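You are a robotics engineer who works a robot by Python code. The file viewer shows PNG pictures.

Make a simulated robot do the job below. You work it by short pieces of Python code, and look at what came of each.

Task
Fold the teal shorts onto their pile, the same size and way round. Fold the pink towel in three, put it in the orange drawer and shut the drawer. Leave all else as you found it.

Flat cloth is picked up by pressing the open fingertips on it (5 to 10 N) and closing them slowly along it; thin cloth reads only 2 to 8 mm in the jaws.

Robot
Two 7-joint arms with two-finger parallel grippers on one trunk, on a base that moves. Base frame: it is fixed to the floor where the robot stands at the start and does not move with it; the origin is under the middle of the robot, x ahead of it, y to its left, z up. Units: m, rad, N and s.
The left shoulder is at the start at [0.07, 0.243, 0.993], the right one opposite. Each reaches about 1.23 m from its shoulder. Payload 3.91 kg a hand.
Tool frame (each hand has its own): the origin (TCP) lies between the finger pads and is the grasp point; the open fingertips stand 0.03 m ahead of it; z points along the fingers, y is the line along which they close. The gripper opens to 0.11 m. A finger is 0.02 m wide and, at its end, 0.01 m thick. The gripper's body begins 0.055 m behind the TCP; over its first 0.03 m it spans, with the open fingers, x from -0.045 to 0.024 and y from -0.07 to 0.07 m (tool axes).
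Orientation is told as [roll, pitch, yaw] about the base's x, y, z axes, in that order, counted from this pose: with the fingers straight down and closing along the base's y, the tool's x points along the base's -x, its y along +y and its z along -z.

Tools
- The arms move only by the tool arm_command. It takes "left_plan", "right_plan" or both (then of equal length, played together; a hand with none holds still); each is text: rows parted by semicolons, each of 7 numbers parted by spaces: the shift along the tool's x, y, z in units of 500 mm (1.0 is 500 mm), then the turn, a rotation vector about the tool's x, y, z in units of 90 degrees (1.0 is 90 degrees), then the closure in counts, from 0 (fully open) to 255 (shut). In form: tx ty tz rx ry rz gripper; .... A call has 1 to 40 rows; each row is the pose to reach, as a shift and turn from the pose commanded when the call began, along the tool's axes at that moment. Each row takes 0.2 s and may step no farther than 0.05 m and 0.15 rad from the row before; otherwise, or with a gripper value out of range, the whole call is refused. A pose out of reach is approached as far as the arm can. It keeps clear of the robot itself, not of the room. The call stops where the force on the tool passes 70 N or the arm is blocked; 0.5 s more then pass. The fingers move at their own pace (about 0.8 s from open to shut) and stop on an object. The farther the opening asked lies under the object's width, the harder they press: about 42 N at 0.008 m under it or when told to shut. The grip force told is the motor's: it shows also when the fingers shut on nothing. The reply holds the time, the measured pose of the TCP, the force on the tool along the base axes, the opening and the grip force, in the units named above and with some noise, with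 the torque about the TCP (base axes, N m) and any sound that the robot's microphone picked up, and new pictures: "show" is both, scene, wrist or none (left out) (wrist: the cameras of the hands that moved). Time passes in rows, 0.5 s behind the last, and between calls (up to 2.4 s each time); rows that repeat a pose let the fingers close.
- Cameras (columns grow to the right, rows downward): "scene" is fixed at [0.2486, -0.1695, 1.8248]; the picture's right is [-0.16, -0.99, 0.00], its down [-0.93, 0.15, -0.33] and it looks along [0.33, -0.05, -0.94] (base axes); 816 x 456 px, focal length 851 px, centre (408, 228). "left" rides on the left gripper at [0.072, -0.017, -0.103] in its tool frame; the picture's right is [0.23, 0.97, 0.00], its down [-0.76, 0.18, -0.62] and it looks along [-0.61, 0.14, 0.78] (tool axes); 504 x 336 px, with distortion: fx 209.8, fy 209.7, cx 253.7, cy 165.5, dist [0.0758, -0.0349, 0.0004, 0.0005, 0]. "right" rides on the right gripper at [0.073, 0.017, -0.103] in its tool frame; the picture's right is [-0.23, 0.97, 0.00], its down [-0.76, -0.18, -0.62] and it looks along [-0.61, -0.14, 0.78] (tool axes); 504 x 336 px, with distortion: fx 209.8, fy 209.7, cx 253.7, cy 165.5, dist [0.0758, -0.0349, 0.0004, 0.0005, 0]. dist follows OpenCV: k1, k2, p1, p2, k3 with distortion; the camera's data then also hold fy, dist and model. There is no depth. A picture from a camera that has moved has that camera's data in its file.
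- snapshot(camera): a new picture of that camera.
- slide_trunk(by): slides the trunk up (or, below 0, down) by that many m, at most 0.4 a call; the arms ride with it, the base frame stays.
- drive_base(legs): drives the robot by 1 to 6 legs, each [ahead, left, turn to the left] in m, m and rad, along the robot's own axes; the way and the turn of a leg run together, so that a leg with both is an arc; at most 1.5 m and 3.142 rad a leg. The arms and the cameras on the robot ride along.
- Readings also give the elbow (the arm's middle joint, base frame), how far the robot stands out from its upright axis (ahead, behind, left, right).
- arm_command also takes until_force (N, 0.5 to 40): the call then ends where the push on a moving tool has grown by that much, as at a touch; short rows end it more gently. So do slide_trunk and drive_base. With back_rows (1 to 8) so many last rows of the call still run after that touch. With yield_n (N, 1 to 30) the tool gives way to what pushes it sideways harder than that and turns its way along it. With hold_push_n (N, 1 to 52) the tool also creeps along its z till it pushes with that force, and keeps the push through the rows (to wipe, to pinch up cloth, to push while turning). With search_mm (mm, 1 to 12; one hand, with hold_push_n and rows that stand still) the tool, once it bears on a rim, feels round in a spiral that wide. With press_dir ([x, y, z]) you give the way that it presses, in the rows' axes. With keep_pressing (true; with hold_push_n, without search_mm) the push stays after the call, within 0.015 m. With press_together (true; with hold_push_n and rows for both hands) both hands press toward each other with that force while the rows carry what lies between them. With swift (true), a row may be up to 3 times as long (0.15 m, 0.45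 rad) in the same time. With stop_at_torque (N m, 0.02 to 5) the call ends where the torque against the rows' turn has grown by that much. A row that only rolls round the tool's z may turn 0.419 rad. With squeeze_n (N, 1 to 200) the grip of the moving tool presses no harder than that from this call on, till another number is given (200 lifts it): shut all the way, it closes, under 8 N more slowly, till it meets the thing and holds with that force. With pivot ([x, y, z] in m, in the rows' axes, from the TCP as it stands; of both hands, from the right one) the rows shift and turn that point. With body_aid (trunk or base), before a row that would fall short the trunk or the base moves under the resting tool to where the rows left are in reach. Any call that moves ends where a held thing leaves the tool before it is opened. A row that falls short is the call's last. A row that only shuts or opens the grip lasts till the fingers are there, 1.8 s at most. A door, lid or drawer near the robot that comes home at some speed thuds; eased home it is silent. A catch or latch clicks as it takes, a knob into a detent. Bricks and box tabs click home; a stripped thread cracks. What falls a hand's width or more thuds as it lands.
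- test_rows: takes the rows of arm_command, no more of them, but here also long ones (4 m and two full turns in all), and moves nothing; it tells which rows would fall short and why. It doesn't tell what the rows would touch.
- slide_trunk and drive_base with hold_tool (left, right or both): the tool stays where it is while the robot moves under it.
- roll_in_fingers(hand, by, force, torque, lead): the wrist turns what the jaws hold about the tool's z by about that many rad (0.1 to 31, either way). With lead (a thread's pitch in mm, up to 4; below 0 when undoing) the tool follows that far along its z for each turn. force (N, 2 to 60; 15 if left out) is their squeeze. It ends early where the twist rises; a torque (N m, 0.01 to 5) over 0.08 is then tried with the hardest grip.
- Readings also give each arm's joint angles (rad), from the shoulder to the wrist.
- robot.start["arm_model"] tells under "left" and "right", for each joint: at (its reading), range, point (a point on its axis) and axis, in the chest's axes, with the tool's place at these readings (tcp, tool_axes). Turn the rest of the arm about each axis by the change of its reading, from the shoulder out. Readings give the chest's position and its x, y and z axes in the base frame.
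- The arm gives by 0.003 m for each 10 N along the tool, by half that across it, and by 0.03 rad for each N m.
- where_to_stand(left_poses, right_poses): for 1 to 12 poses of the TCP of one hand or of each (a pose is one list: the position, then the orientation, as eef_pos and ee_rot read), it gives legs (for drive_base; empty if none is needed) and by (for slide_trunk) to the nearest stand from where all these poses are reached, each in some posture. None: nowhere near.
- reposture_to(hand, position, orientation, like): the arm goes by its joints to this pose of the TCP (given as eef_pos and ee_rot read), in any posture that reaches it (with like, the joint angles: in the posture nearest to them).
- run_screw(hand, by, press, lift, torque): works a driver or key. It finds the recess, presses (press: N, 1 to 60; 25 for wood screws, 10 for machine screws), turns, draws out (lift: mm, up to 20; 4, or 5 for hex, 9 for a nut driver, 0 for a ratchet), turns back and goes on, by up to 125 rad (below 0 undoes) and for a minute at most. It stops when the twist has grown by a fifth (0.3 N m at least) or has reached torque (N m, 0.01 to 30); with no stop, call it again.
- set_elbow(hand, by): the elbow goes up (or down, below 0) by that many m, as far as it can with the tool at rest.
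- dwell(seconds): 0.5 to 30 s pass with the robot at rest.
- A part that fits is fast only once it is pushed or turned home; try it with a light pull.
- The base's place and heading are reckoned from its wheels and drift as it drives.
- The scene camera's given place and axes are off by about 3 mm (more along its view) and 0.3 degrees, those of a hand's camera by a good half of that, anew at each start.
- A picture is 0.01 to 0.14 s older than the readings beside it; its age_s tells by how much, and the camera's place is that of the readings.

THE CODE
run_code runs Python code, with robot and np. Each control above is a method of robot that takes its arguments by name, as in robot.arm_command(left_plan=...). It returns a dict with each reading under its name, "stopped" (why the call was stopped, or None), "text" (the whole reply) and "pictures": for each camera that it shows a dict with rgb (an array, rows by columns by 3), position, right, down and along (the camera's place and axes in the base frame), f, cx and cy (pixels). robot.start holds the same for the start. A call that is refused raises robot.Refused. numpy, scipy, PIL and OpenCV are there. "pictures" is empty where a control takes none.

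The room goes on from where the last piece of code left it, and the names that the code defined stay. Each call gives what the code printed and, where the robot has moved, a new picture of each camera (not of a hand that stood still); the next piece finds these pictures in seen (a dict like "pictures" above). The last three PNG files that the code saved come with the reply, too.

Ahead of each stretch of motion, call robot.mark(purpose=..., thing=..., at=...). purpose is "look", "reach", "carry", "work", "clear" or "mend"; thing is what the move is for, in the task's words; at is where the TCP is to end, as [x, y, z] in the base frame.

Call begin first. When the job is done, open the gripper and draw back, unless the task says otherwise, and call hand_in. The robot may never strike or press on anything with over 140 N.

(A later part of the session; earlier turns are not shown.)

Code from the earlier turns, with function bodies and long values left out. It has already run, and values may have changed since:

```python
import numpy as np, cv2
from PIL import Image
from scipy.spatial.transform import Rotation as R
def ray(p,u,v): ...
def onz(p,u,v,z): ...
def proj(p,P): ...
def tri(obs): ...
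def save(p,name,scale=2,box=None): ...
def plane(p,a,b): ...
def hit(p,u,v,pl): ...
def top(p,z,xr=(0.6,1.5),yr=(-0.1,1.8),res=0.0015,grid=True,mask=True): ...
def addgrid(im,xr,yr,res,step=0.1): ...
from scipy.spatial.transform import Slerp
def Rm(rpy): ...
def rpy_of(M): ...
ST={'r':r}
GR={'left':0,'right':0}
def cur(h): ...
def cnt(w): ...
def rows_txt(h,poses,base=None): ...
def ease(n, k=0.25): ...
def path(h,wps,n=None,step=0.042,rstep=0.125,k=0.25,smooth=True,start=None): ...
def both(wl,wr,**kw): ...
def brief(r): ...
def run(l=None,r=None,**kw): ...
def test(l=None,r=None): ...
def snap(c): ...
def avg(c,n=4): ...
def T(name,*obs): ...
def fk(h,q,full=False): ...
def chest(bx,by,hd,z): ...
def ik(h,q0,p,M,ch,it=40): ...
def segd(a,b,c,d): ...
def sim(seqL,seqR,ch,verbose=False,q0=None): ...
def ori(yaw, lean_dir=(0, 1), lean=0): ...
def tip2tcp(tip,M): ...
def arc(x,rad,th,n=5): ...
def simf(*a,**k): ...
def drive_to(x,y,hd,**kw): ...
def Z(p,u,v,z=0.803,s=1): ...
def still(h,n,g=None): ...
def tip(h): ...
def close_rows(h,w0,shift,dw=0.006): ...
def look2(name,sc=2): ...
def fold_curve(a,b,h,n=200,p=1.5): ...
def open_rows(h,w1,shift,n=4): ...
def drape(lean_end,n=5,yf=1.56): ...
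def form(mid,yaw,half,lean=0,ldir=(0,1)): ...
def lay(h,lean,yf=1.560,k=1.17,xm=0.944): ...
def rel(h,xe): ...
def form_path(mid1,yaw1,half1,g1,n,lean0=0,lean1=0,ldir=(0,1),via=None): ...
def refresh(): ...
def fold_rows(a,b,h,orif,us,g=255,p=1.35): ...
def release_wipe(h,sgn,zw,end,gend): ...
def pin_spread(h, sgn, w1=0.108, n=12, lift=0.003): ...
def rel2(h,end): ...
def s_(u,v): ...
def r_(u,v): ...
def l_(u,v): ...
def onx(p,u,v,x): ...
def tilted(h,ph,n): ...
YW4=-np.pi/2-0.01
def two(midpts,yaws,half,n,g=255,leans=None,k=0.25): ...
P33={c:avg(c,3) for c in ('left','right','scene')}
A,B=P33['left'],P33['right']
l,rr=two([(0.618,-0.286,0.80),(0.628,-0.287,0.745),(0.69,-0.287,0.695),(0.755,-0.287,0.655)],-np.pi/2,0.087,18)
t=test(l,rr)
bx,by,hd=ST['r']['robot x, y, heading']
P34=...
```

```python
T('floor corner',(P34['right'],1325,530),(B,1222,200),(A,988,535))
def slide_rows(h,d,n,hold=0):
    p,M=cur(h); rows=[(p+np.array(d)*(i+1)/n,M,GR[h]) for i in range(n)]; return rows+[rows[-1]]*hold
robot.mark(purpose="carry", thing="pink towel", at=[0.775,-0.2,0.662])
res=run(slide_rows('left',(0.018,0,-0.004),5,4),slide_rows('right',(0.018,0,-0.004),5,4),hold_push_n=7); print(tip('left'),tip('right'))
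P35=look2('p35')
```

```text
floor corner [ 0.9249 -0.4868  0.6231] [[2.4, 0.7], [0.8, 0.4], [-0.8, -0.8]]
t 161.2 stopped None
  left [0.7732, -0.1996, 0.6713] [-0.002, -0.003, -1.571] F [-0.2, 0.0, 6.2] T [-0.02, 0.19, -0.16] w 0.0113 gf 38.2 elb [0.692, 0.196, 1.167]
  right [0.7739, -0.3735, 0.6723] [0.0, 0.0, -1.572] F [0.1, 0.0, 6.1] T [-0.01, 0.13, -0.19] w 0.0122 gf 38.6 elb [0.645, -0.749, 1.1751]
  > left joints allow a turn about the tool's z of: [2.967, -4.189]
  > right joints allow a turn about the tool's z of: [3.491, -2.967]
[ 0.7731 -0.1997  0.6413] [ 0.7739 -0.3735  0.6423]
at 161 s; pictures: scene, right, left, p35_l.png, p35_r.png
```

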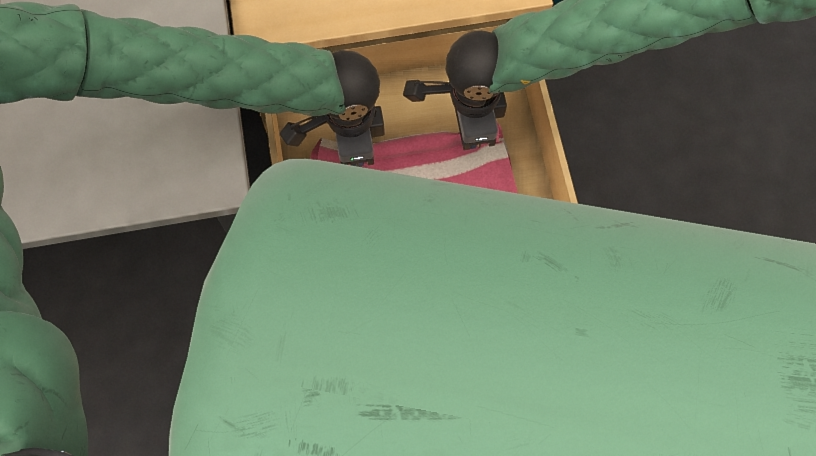

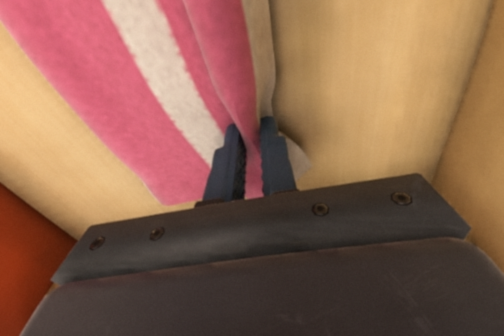

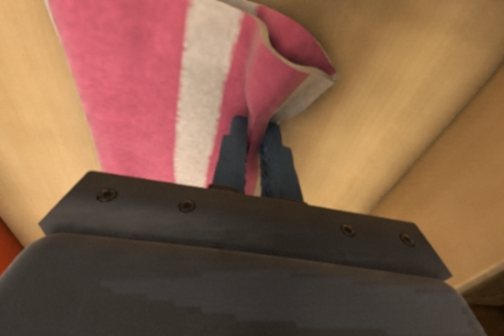

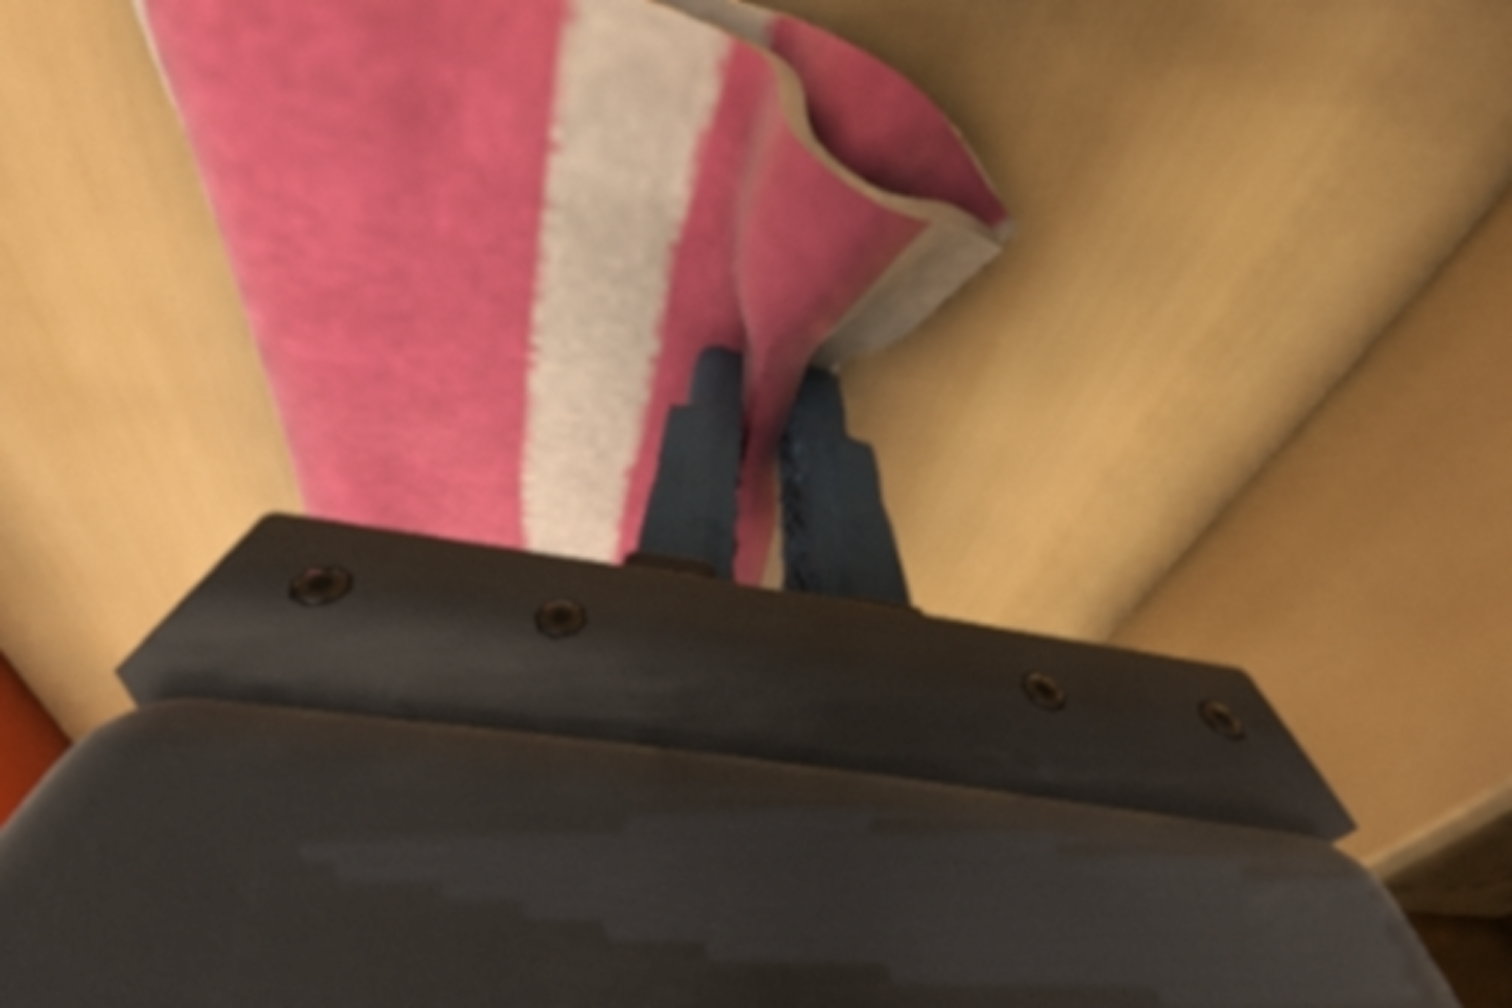

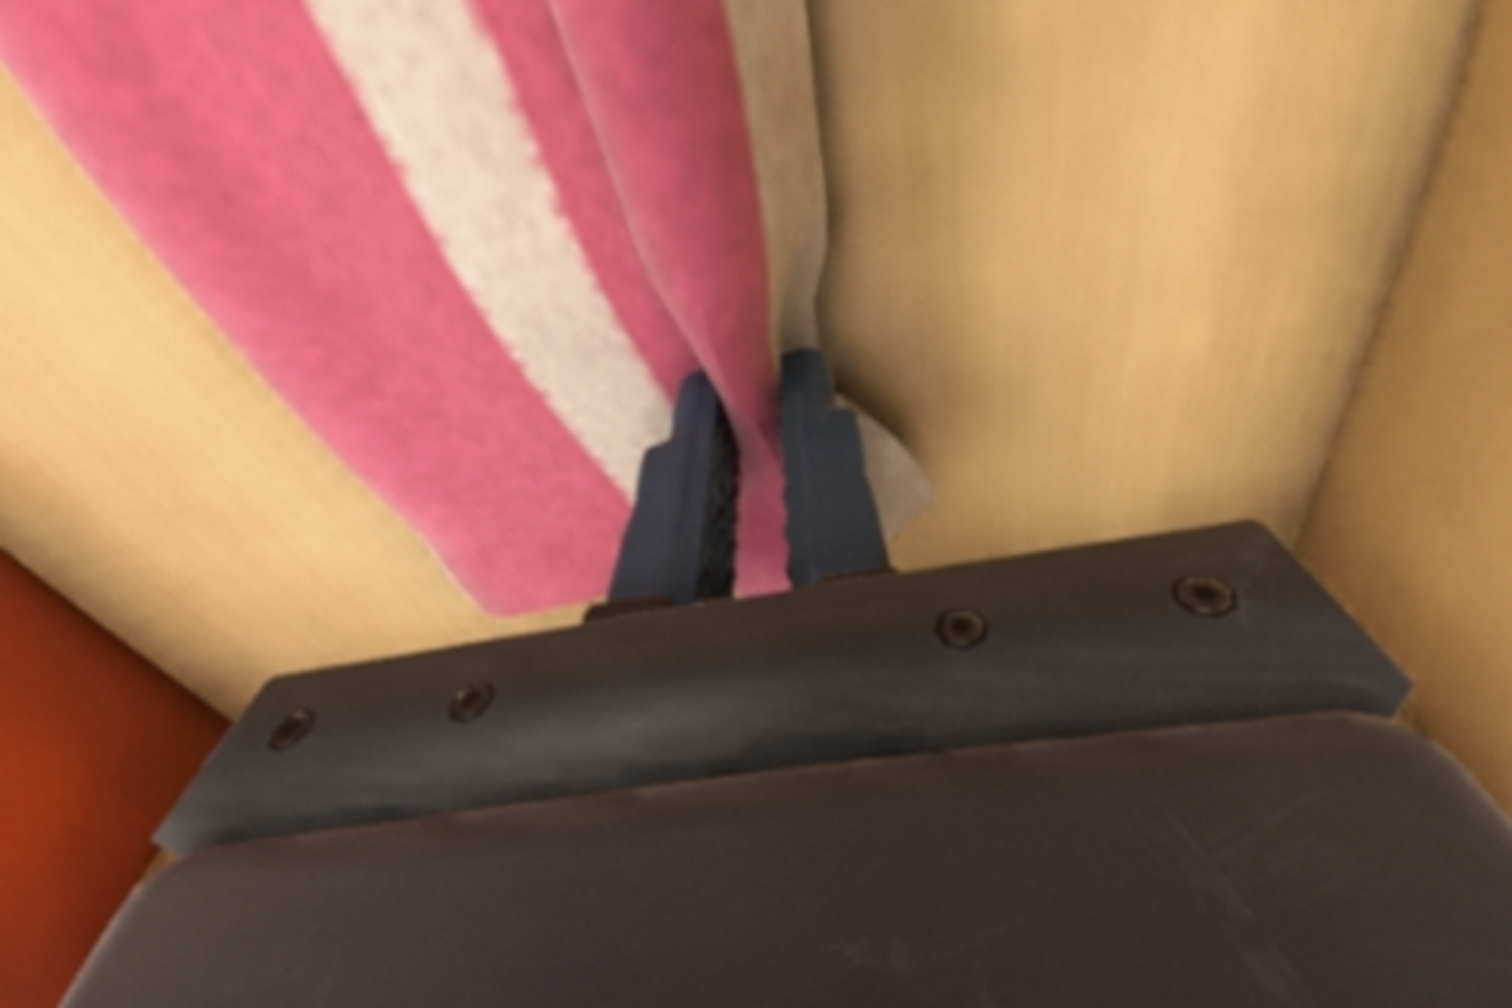

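```python
def spread_rows(h,w0,w1,shift,n=8):
    p,M=cur(h); rows=[(p+np.array(shift)*(i+1)/n,M,cnt(w0+(w1-w0)*(i+1)/n)) for i in range(n)]; return rows+[rows[-1]]
robot.mark(purpose="clear", thing="pink towel", at=[0.74,-0.17,0.93])
res=run(spread_rows('left',0.014,0.062,(0.024,0,0)),spread_rows('right',0.014,0.062,(0.024,0,0)),hold_push_n=6); print(tip('left'),tip('right'))
P36={c:avg(c,1) for c in ('left','right')}
Mv=ori(-np.pi/2,(0,1),-0.15); M0_=ori(-np.pi/2)
tl,tr=tip('left'),tip('right')
l,rr=both([(tip2tcp(tl+[0,0,0.05],M0_),M0_,None),(tip2tcp((0.74,-0.16,0.93),Mv),Mv,cnt(0.08))],
          [(tip2tcp(tr+[0,0,0.05],M0_),M0_,None),(tip2tcp((0.70,-0.37,0.90),M0_),M0_,cnt(0.04))])
t=test(l,rr)
if 'every row is in reach' in t['text']:
    res=run(l,rr); P37=look2('p37')
    a=top(P37['left'],0.64,(0.5,0.96),(-0.52,-0.06),0.0007); b=top(P37['right'],0.64,(0.5,0.96),(-0.52,-0.06),0.0007)
    Image.fromarray(np.hstack([a,b])).save('t37.png')
```

```text
t 163.3 stopped None
  left [0.7972, -0.1992, 0.6661] [-0.005, -0.004, -1.569] F [-1.0, 0.0, 2.8] T [-0.03, 0.18, -0.01] w 0.0621 gf 1.2 elb [0.693, 0.19, 1.164]
  right [0.7976, -0.3729, 0.6672] [-0.004, 0.005, -1.573] F [-0.7, 0.3, 2.9] T [-0.03, 0.21, 0.0] w 0.0621 gf 0.3 elb [0.649, -0.741, 1.172]
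  > left joints allow a turn about the tool's z of: [2.967, -4.189]
  > right joints allow a turn about the tool's z of: [4.014, -2.793]
[ 0.7971 -0.1993  0.6361] [ 0.7975 -0.3727  0.6372]
every row is in reach
t 165.8 stopped None
  left [0.7387, -0.1644, 0.9578] [0.004, 0.15, -1.571] F [0.3, 0.1, 0.0] T [-0.02, 0.05, 0.0] w 0.0798 gf 0.1 elb [0.693, 0.266, 1.351]
  right [0.699, -0.3688, 0.928] [0.005, -0.005, -1.567] F [0.4, 0.3, -0.1] T [-0.03, 0.05, -0.01] w 0.04 gf 0.1 elb [0.617, -0.827, 1.308]
  > left joints allow a turn about the tool's z of: [2.967, -3.316]
  > right joints allow a turn about the tool's z of: [3.142, -2.967]
at 166 s; pictures: scene, right, left, p37_l.png, p37_r.png, t37.png
```

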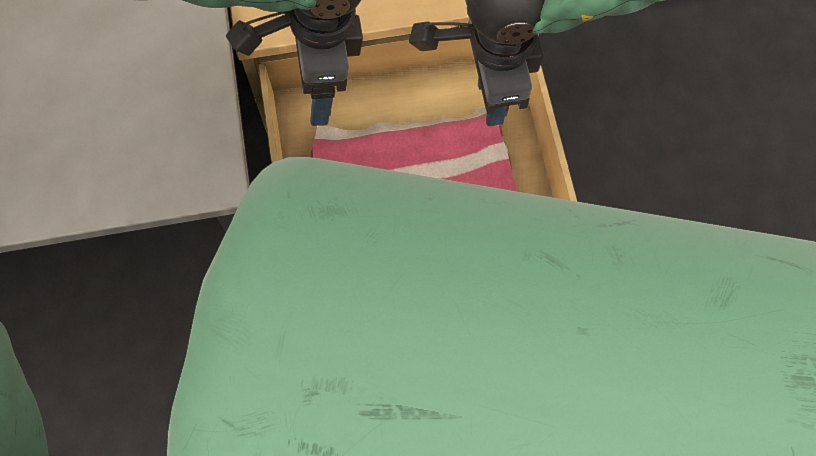

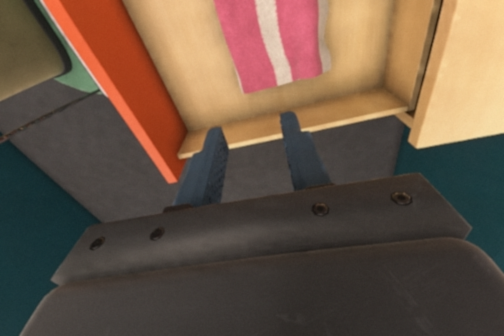

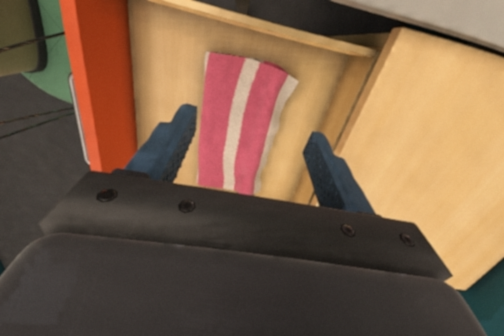

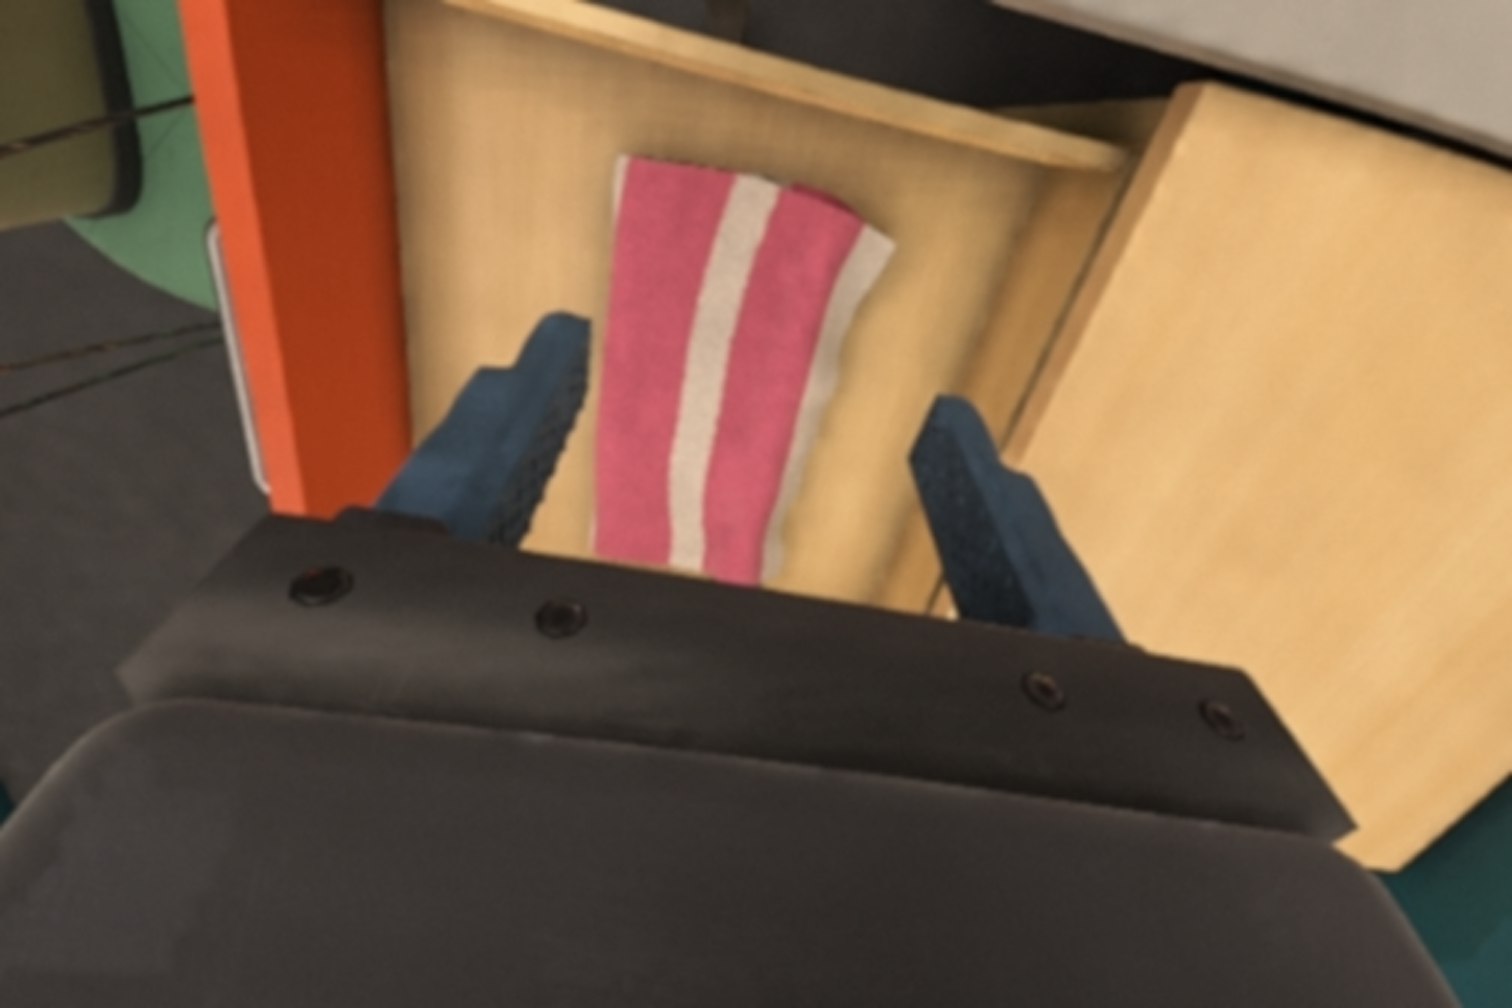

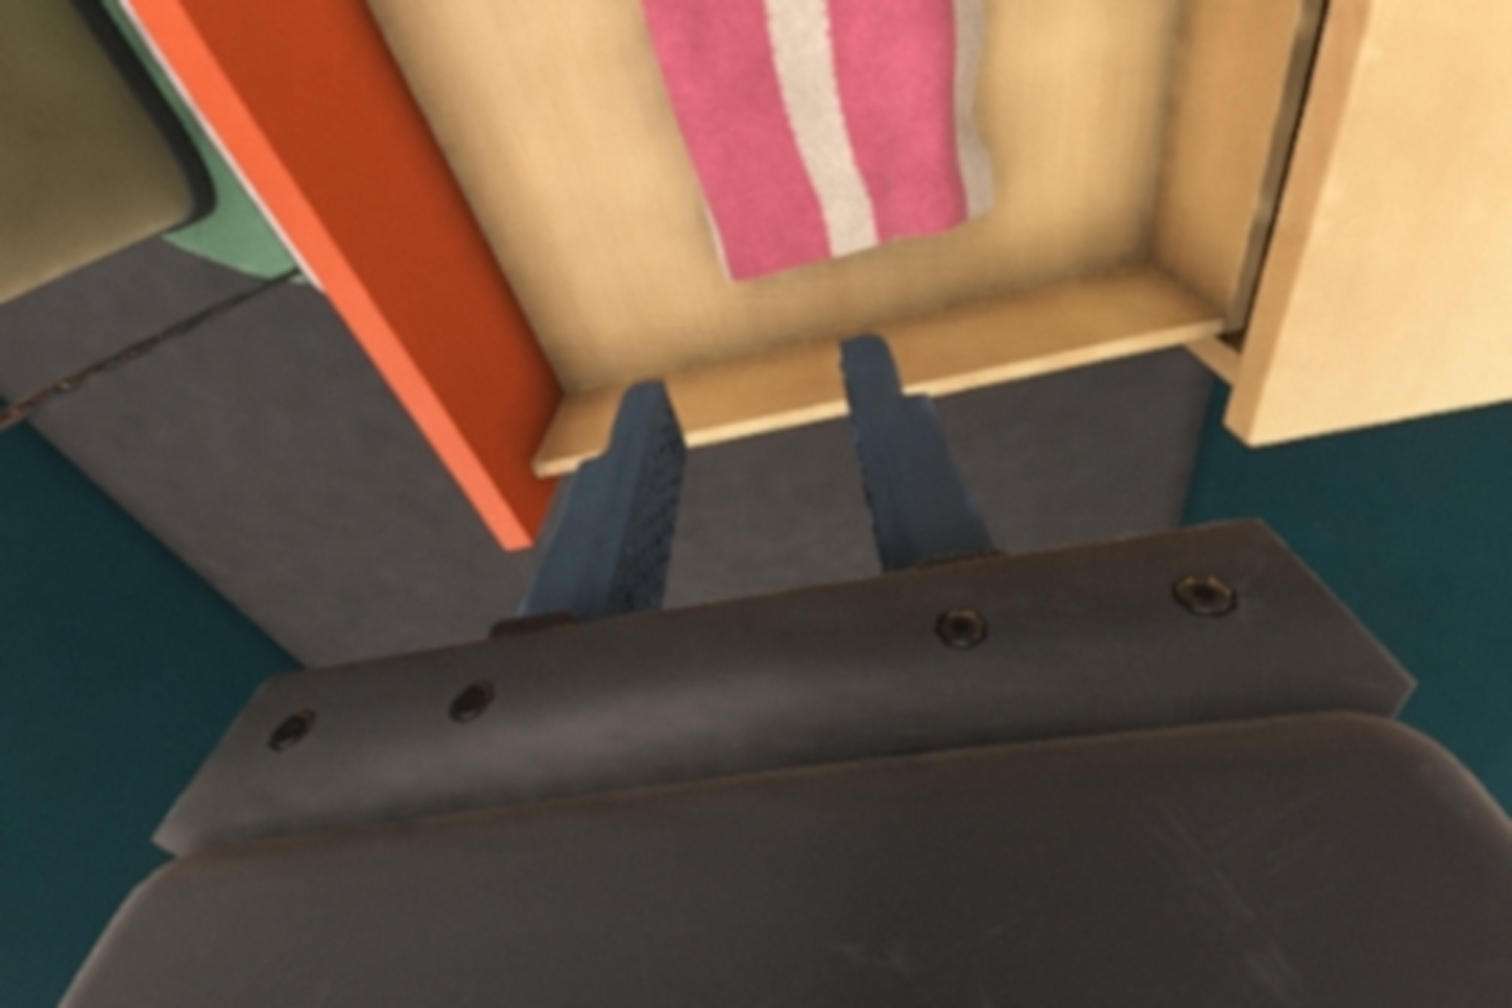

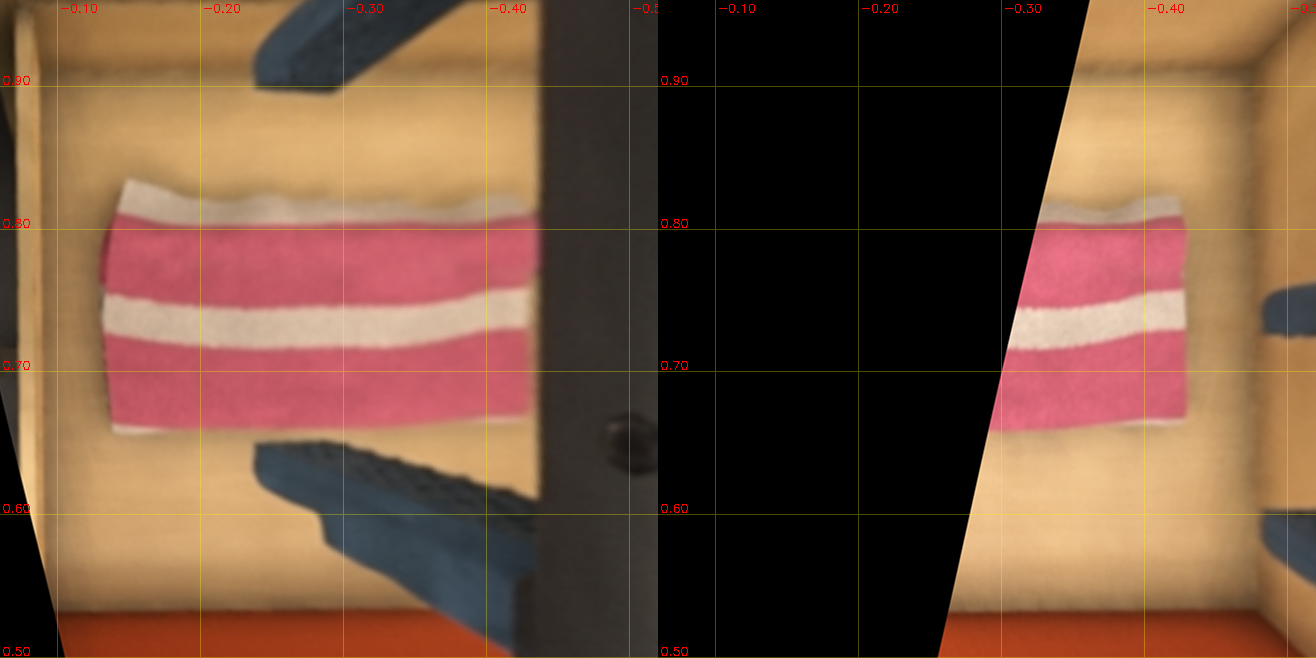

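```python
save(P36['left'],'z1.png',3); save(P36['right'],'z2.png',3); save(avg('scene',3),'z3.png',5,(290,90,540,210))
A,B=P37['left'],P37['right']
T('right end pink/white',(A,762,583),(B,968,220))
T('right end stripe',(A,703,572),(B,877,245))
T('right near corner',(A,597,556),(B,735,281))
```

```text
right end pink/white [ 0.8085 -0.4234  0.6511] [[-0.6, -0.2], [1.0, -0.1]]
right end stripe [ 0.7584 -0.4268  0.6447] [[-0.8, -0.2], [1.1, -0.2]]
right near corner [ 0.6715 -0.4273  0.6457] [[-0.7, -0.0], [0.9, -0.3]]
at 166 s; pictures: z1.png, z2.png, z3.png
```

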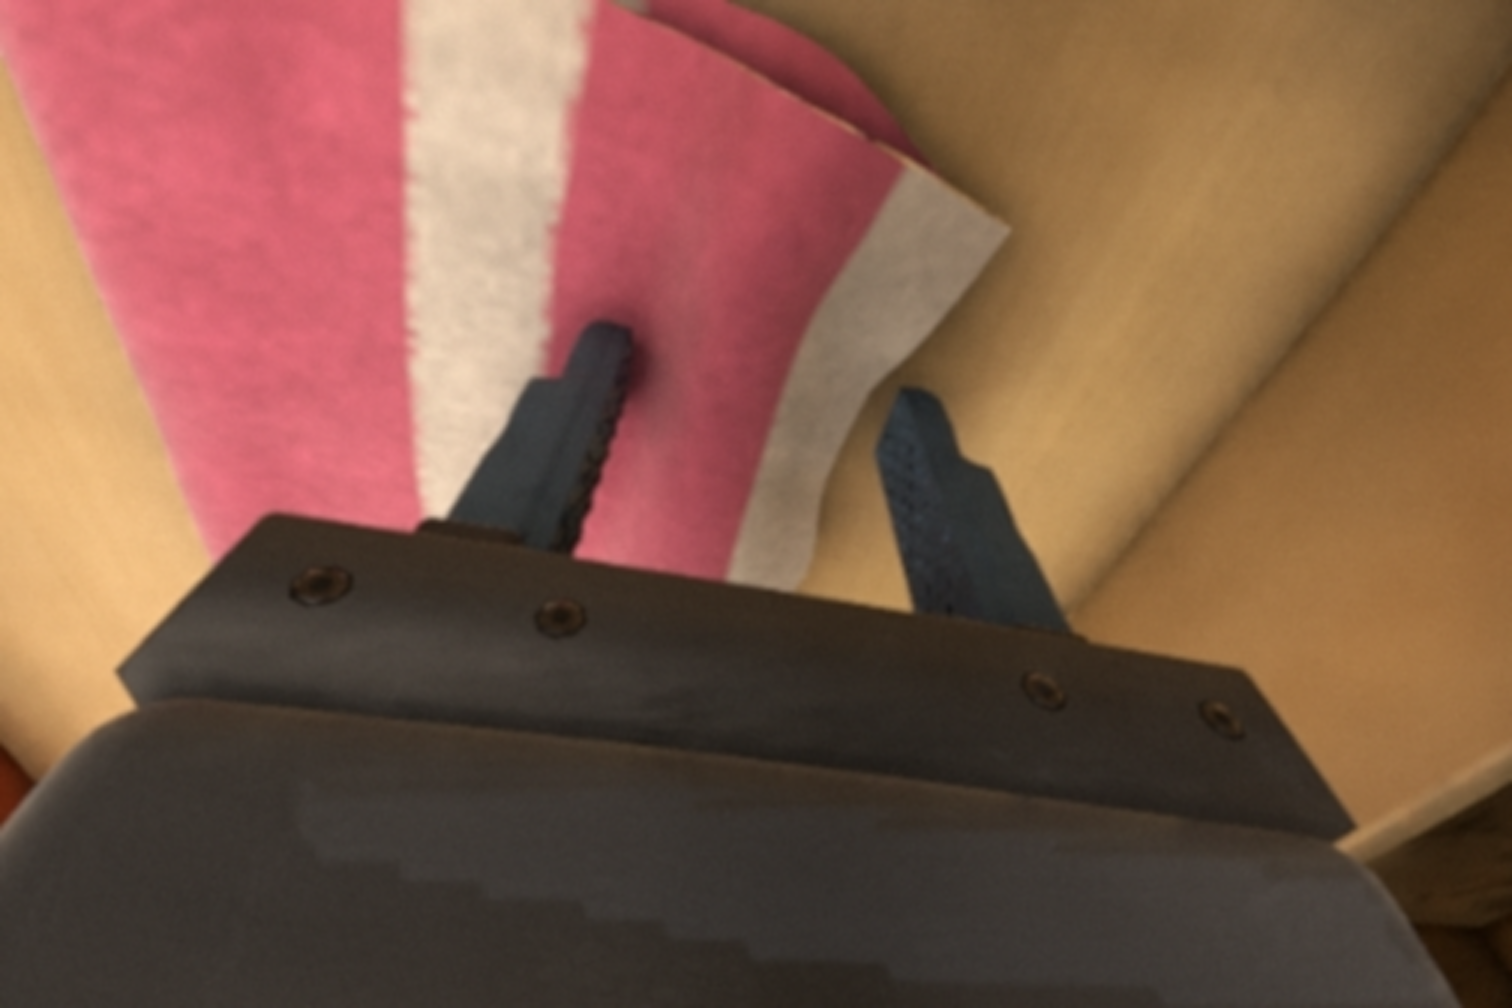

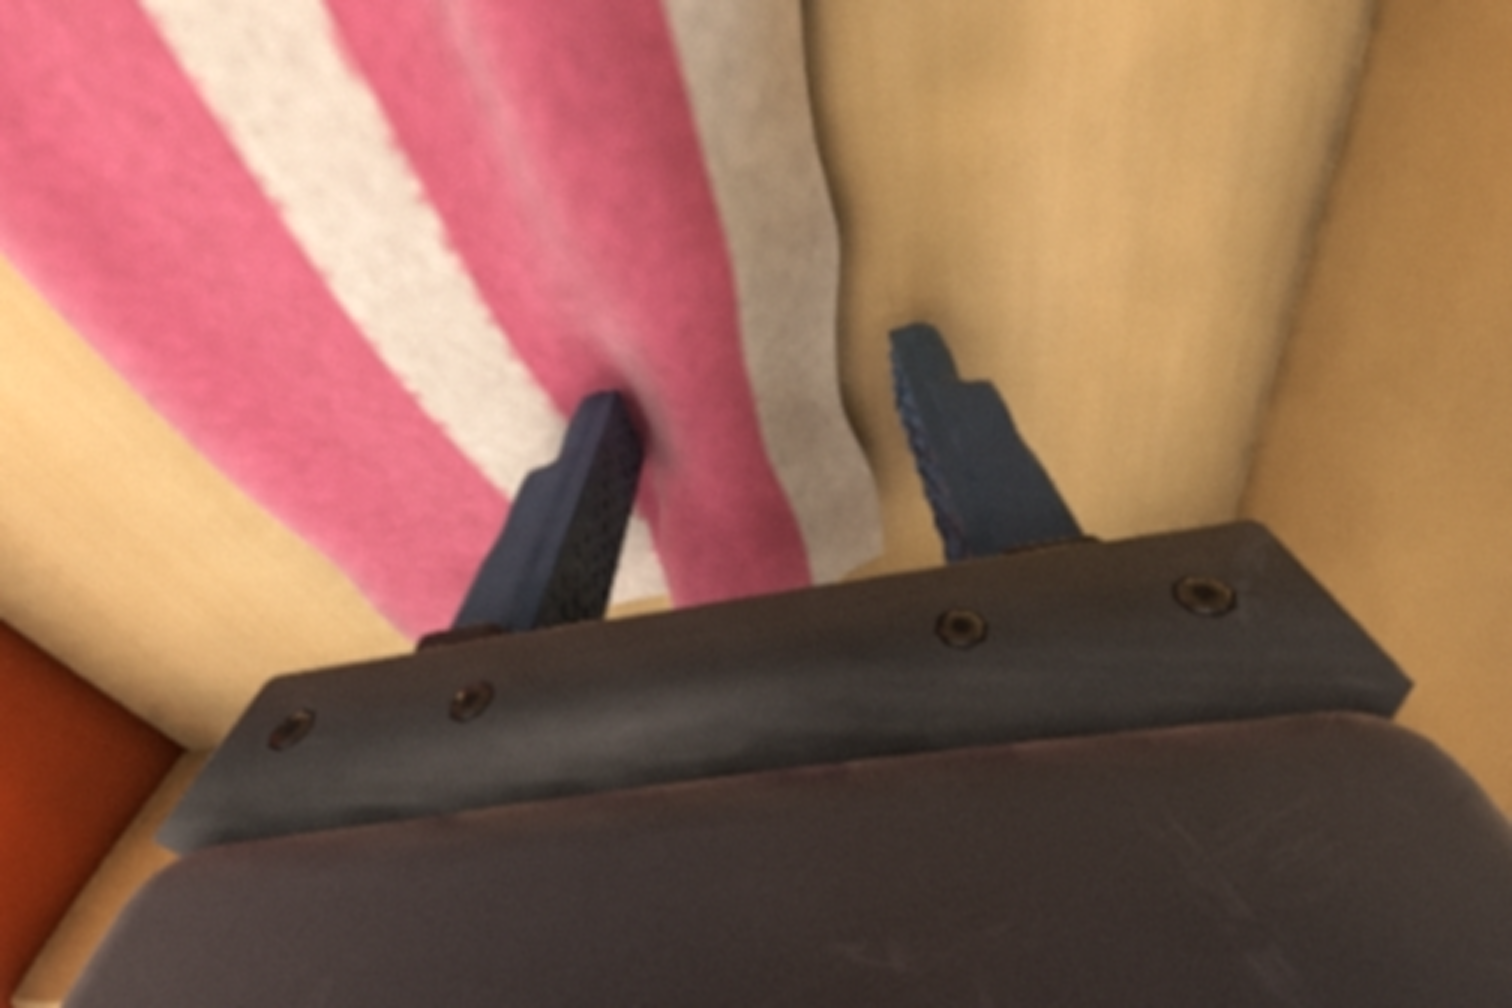

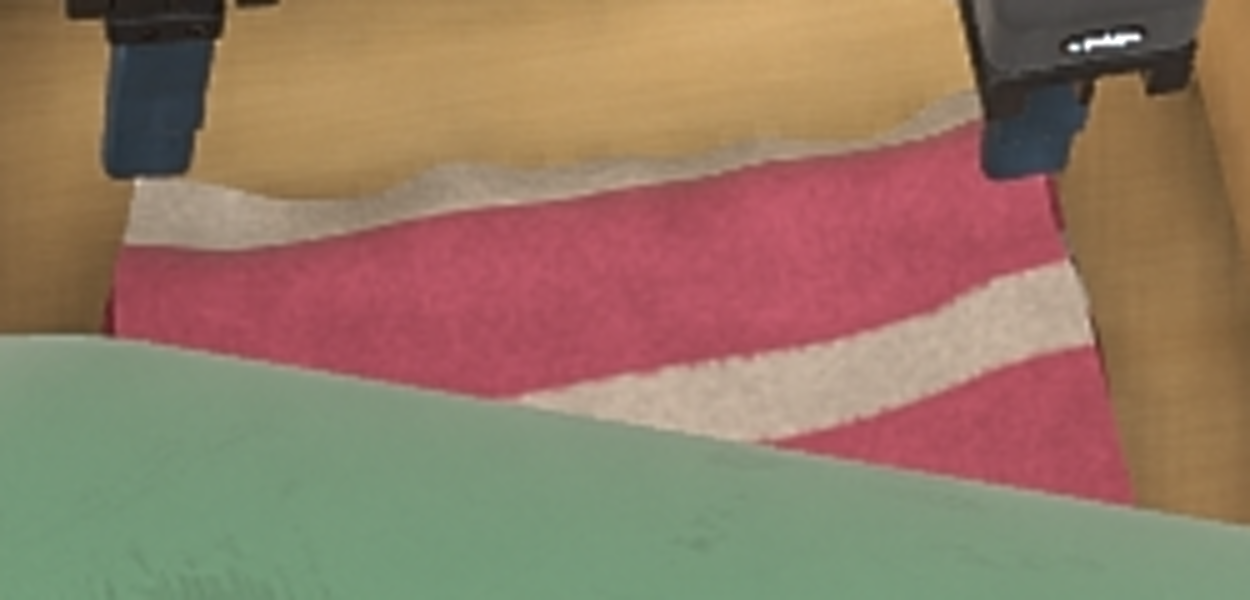

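```python
def inner_pose(xi,y,z,lean,w=0.05):
    M=ori(-np.pi/2,(-1,0),lean); a=R.from_rotvec([0,-lean,0]).as_matrix()@np.array([1.,0,0])
    return tip2tcp(np.array([xi,y,z])+a*(w/2+0.005),M),M
g=cnt(0.05)
wl=[(*inner_pose(0.742,-0.195,0.70,0.30),g),(*inner_pose(0.738,-0.195,0.640,0.30),g)]
wr=[(*inner_pose(0.742,-0.368,0.70,0.30),g),(*inner_pose(0.738,-0.368,0.640,0.30),g)]
l,rr=both(wl,wr,n=10)
t=test(l,rr)
if 'every row is in reach' in t['text']:
    robot.mark(purpose="mend", thing="pink towel", at=[0.708,-0.195,0.667])
    res=run(l,rr); print(tip('left'),tip('right'))
    P38={c:avg(c,1) for c in ('left','right')}
    if res['stopped'] is None:
        l=[(*inner_pose(0.738,-0.195,0.640,0.30),g)]*2; rr=[(*inner_pose(0.738,-0.368,0.640,0.30),g)]*2
        for u in np.linspace(0,1,11)[1:]:
            l.append((*inner_pose(0.738-0.06*u,-0.195,0.640,0.30*(1-u)),g)); rr.append((*inner_pose(0.738-0.06*u,-0.368,0.640,0.30*(1-u)),g))
        res=run(l,rr,hold_push_n=5); print(tip('left'),tip('right'))
    P39=look2('p39'); save(P38['left'],'p38_l.png',2)
```

```text
every row is in reach
t 168.3 stopped None
  left [0.7583, -0.195, 0.6777] [0.302, 0.003, -1.571] F [0.4, 0.1, 0.5] T [-0.05, 0.02, -0.02] w 0.0488 gf 0.1 elb [0.685, 0.209, 1.161]
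  right [0.7581, -0.3684, 0.6778] [0.297, -0.003, -1.571] F [0.3, -0.2, 0.7] T [0.01, 0.02, 0.01] w 0.0499 gf 0.2 elb [0.627, -0.766, 1.16]
  > left joints allow a turn about the tool's z of: [3.491, -4.189]
  > right joints allow a turn about the tool's z of: [3.665, -3.491]
[ 0.7672 -0.1949  0.6491] [ 0.7669 -0.3685  0.6491]
t 171.5 stopped None
  left [0.7105, -0.1947, 0.6664] [0.005, 0.0, -1.569] F [2.2, -0.5, 4.9] T [-0.05, 0.0, -0.01] w 0.0488 gf 0.1 elb [0.684, 0.209, 1.158]
  right [0.709, -0.3679, 0.6679] [0.009, 0.007, -1.574] F [0.9, 0.0, 7.3] T [-0.01, -0.1, -0.01] w 0.049 gf 0.0 elb [0.6299, -0.764, 1.163]
  > left joints allow a turn about the tool's z of: [3.142, -4.189]
  > right joints allow a turn about the tool's z of: [4.014, -3.142]
[ 0.7106 -0.1947  0.6364] [ 0.7093 -0.3677  0.6379]
at 172 s; pictures: scene, right, left, p39_l.png, p39_r.png, p38_l.png
```

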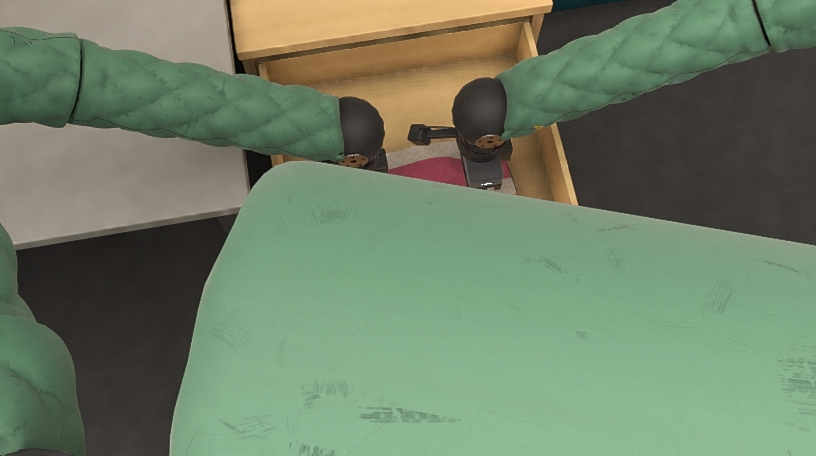

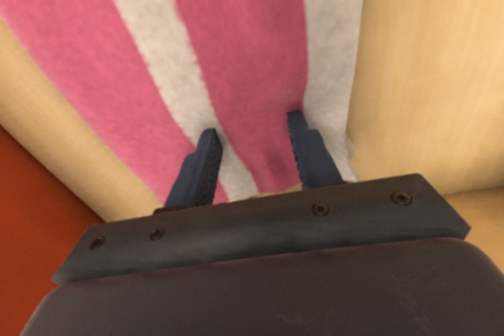

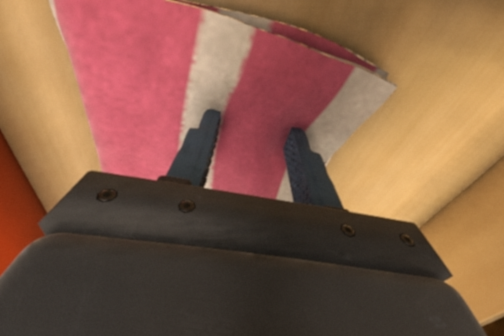

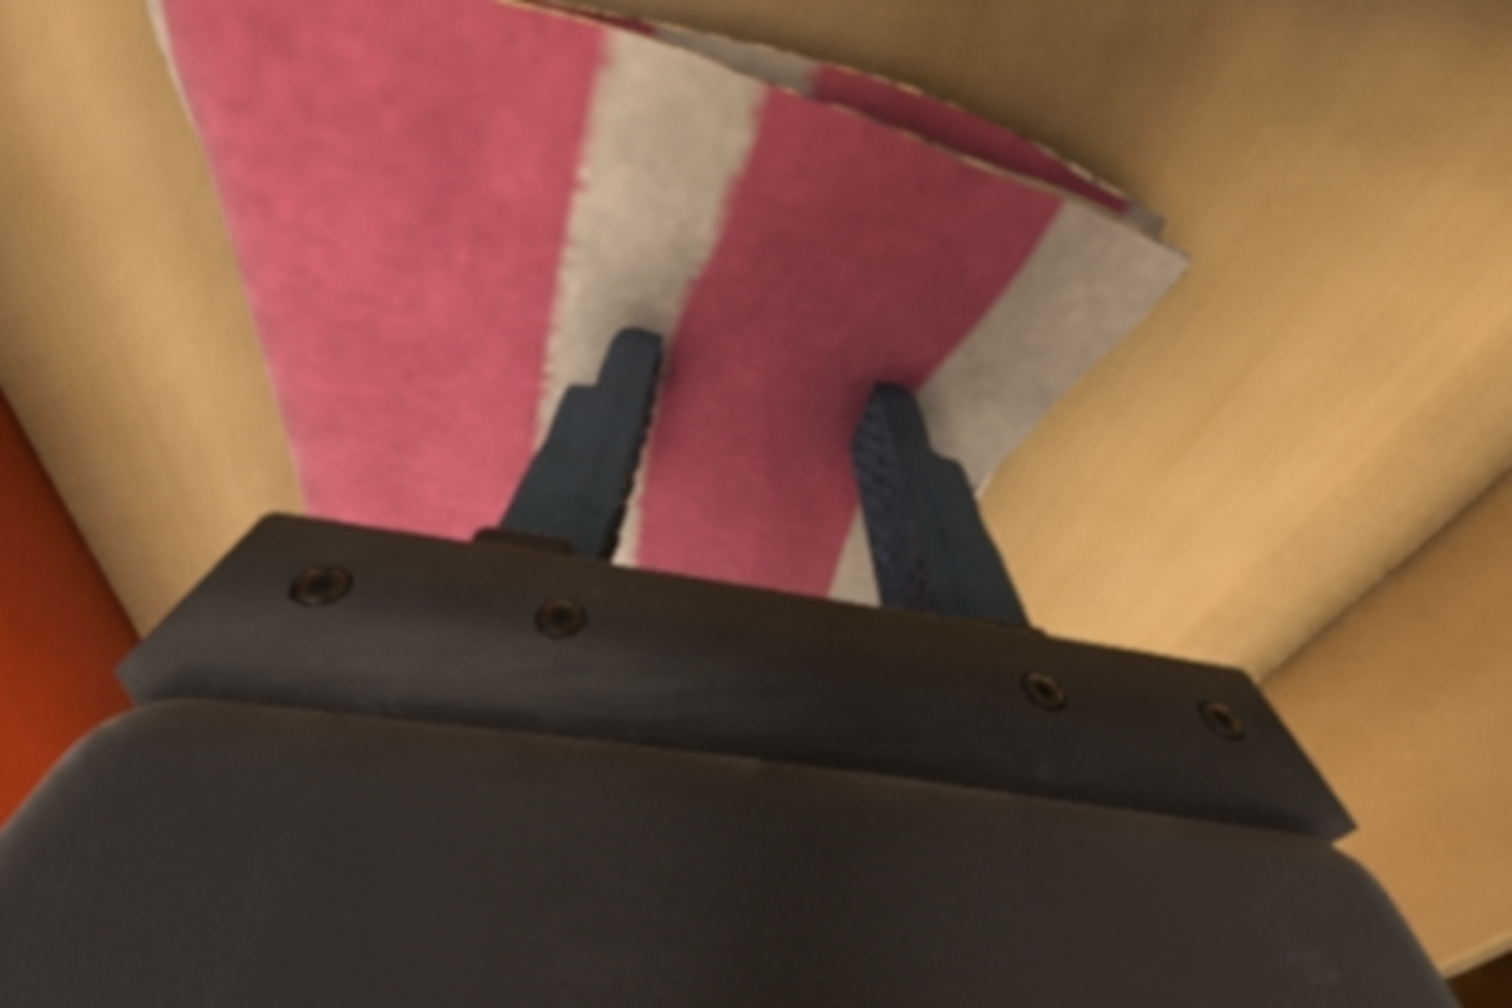

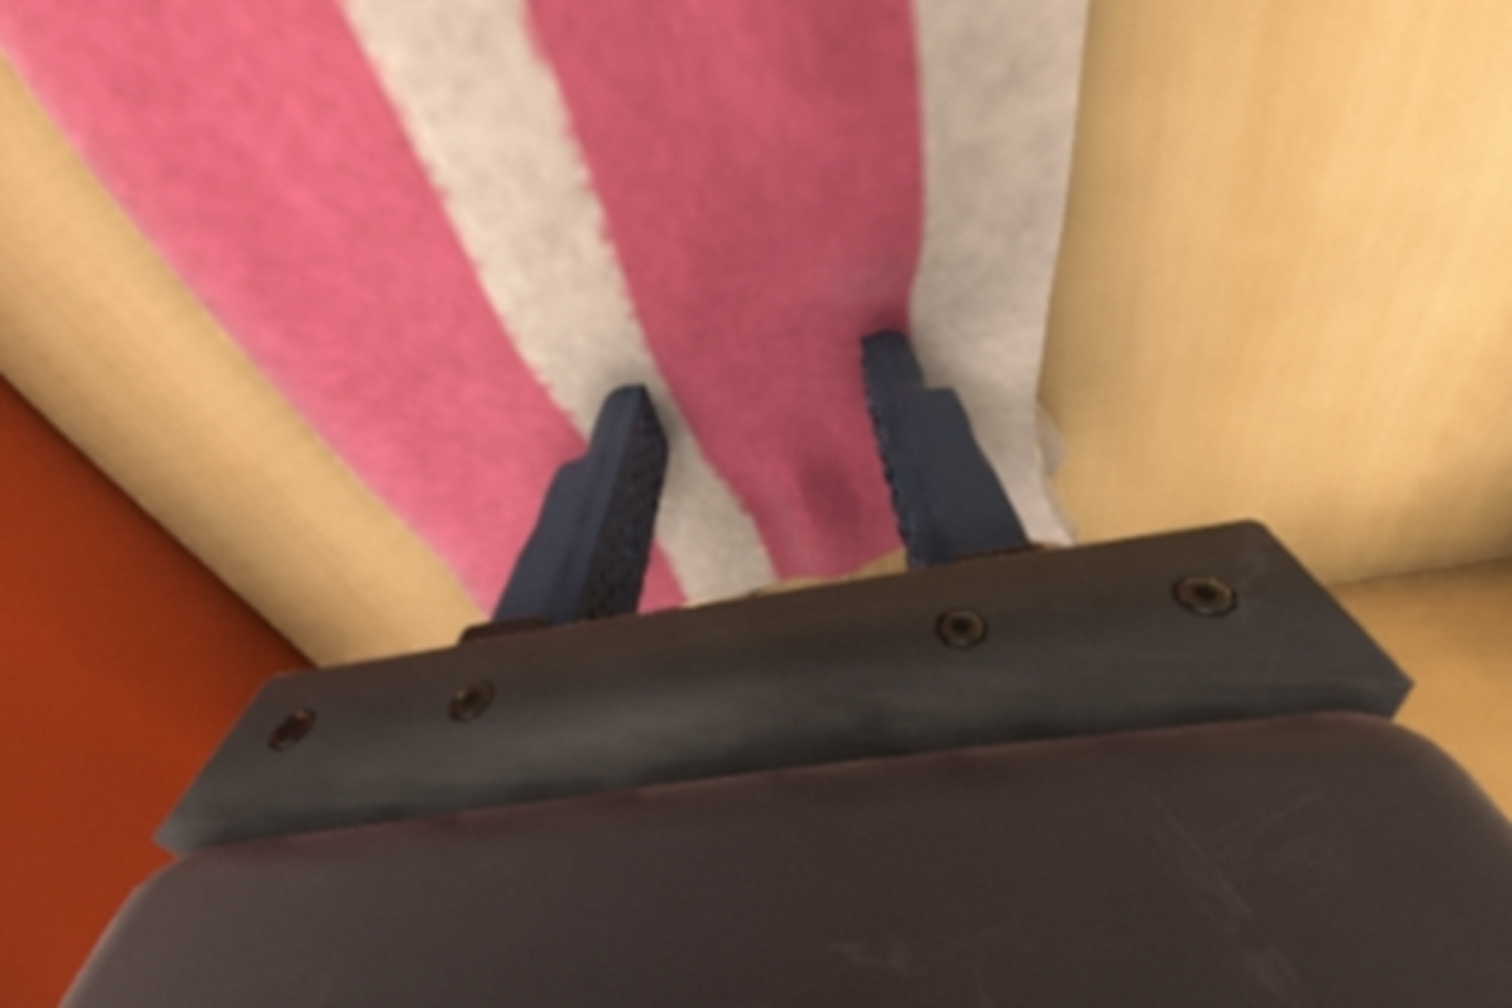

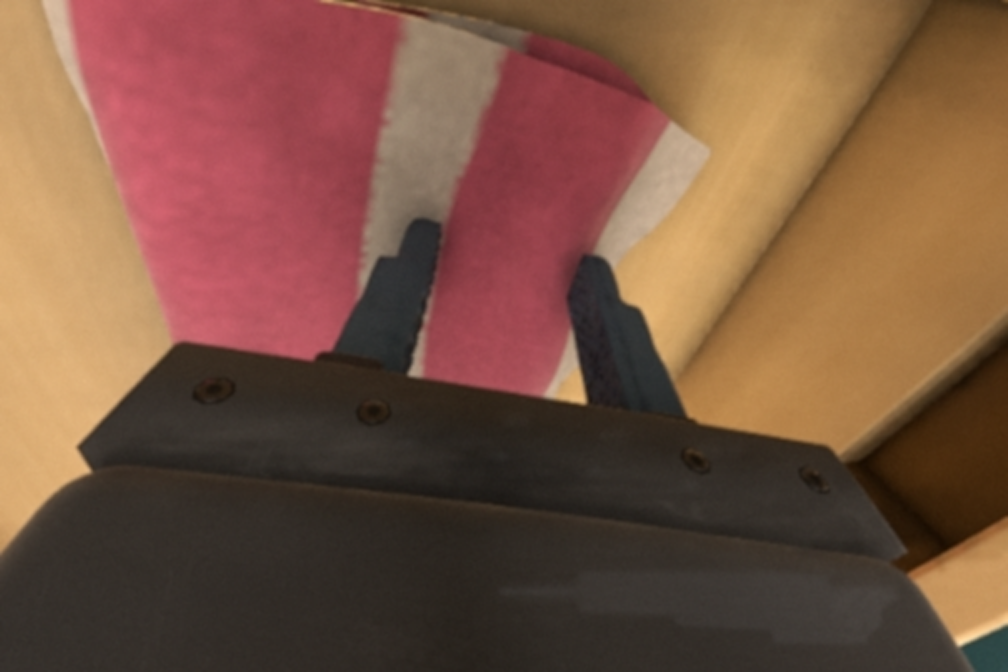

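```python
print(ST['r']['time'],tip('left'),tip('right'))
M0_=ori(-np.pi/2); Mv=ori(-np.pi/2,(0,1),-0.15); Mp=Rm((0,-0.35,0)); Mh=Rm((0,-0.15,-0.7))
tl,tr=tip('left'),tip('right')
l,rr=both([(tip2tcp(tl+[0,0,0.06],M0_),M0_,None),(tip2tcp((0.72,-0.15,0.86),M0_),M0_,None),(tip2tcp((0.74,-0.08,0.97),Mv),Mv,0)],
          [(tip2tcp(tr+[0,0,0.06],M0_),M0_,None),(tip2tcp((0.66,-0.37,0.81),M0_),M0_,None),(tip2tcp((0.54,-0.33,0.83),Mh),Mh,cnt(0.02)),(tip2tcp((0.44,-0.29,0.78),Mp),Mp,cnt(0.004))])
print(len(l)); t=test(l,rr)
if 'every row is in reach' in t['text']:
    robot.mark(purpose="reach", thing="orange drawer", at=[float(x) for x in rr[-1][0]])
    res=run(l,rr); print(tip('left'),tip('right')); P40=look2('p40')
    Image.fromarray(top(P40['left'],0.637,(0.5,0.96),(-0.52,-0.06),0.0007)).save('t40.png')
```

```text
171.5 [ 0.7106 -0.1947  0.6364] [ 0.7093 -0.3677  0.6379]
22
every row is in reach
t 179.9 stopped None
  left [0.7397, -0.0844, 0.998] [-0.004, 0.147, -1.573] F [0.2, 0.2, -0.1] T [-0.03, 0.03, -0.01] w 0.1099 gf 0.1 elb [0.645, 0.339, 1.388]
  right [0.4301, -0.2894, 0.8074] [-0.005, -0.347, 0.003] F [0.1, -0.2, 0.0] T [0.03, 0.02, 0.01] w 0.0044 gf 0.0 elb [0.707, -0.6, 1.167]
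  > left joints allow a turn about the tool's z of: [2.793, -3.142]
  > right joints allow a turn about the tool's z of: [4.014, -2.443]
[ 0.7396 -0.08    0.9683] [ 0.4403 -0.2895  0.7792]
at 180 s; pictures: scene, right, left, p40_l.png, p40_r.png, t40.png
```

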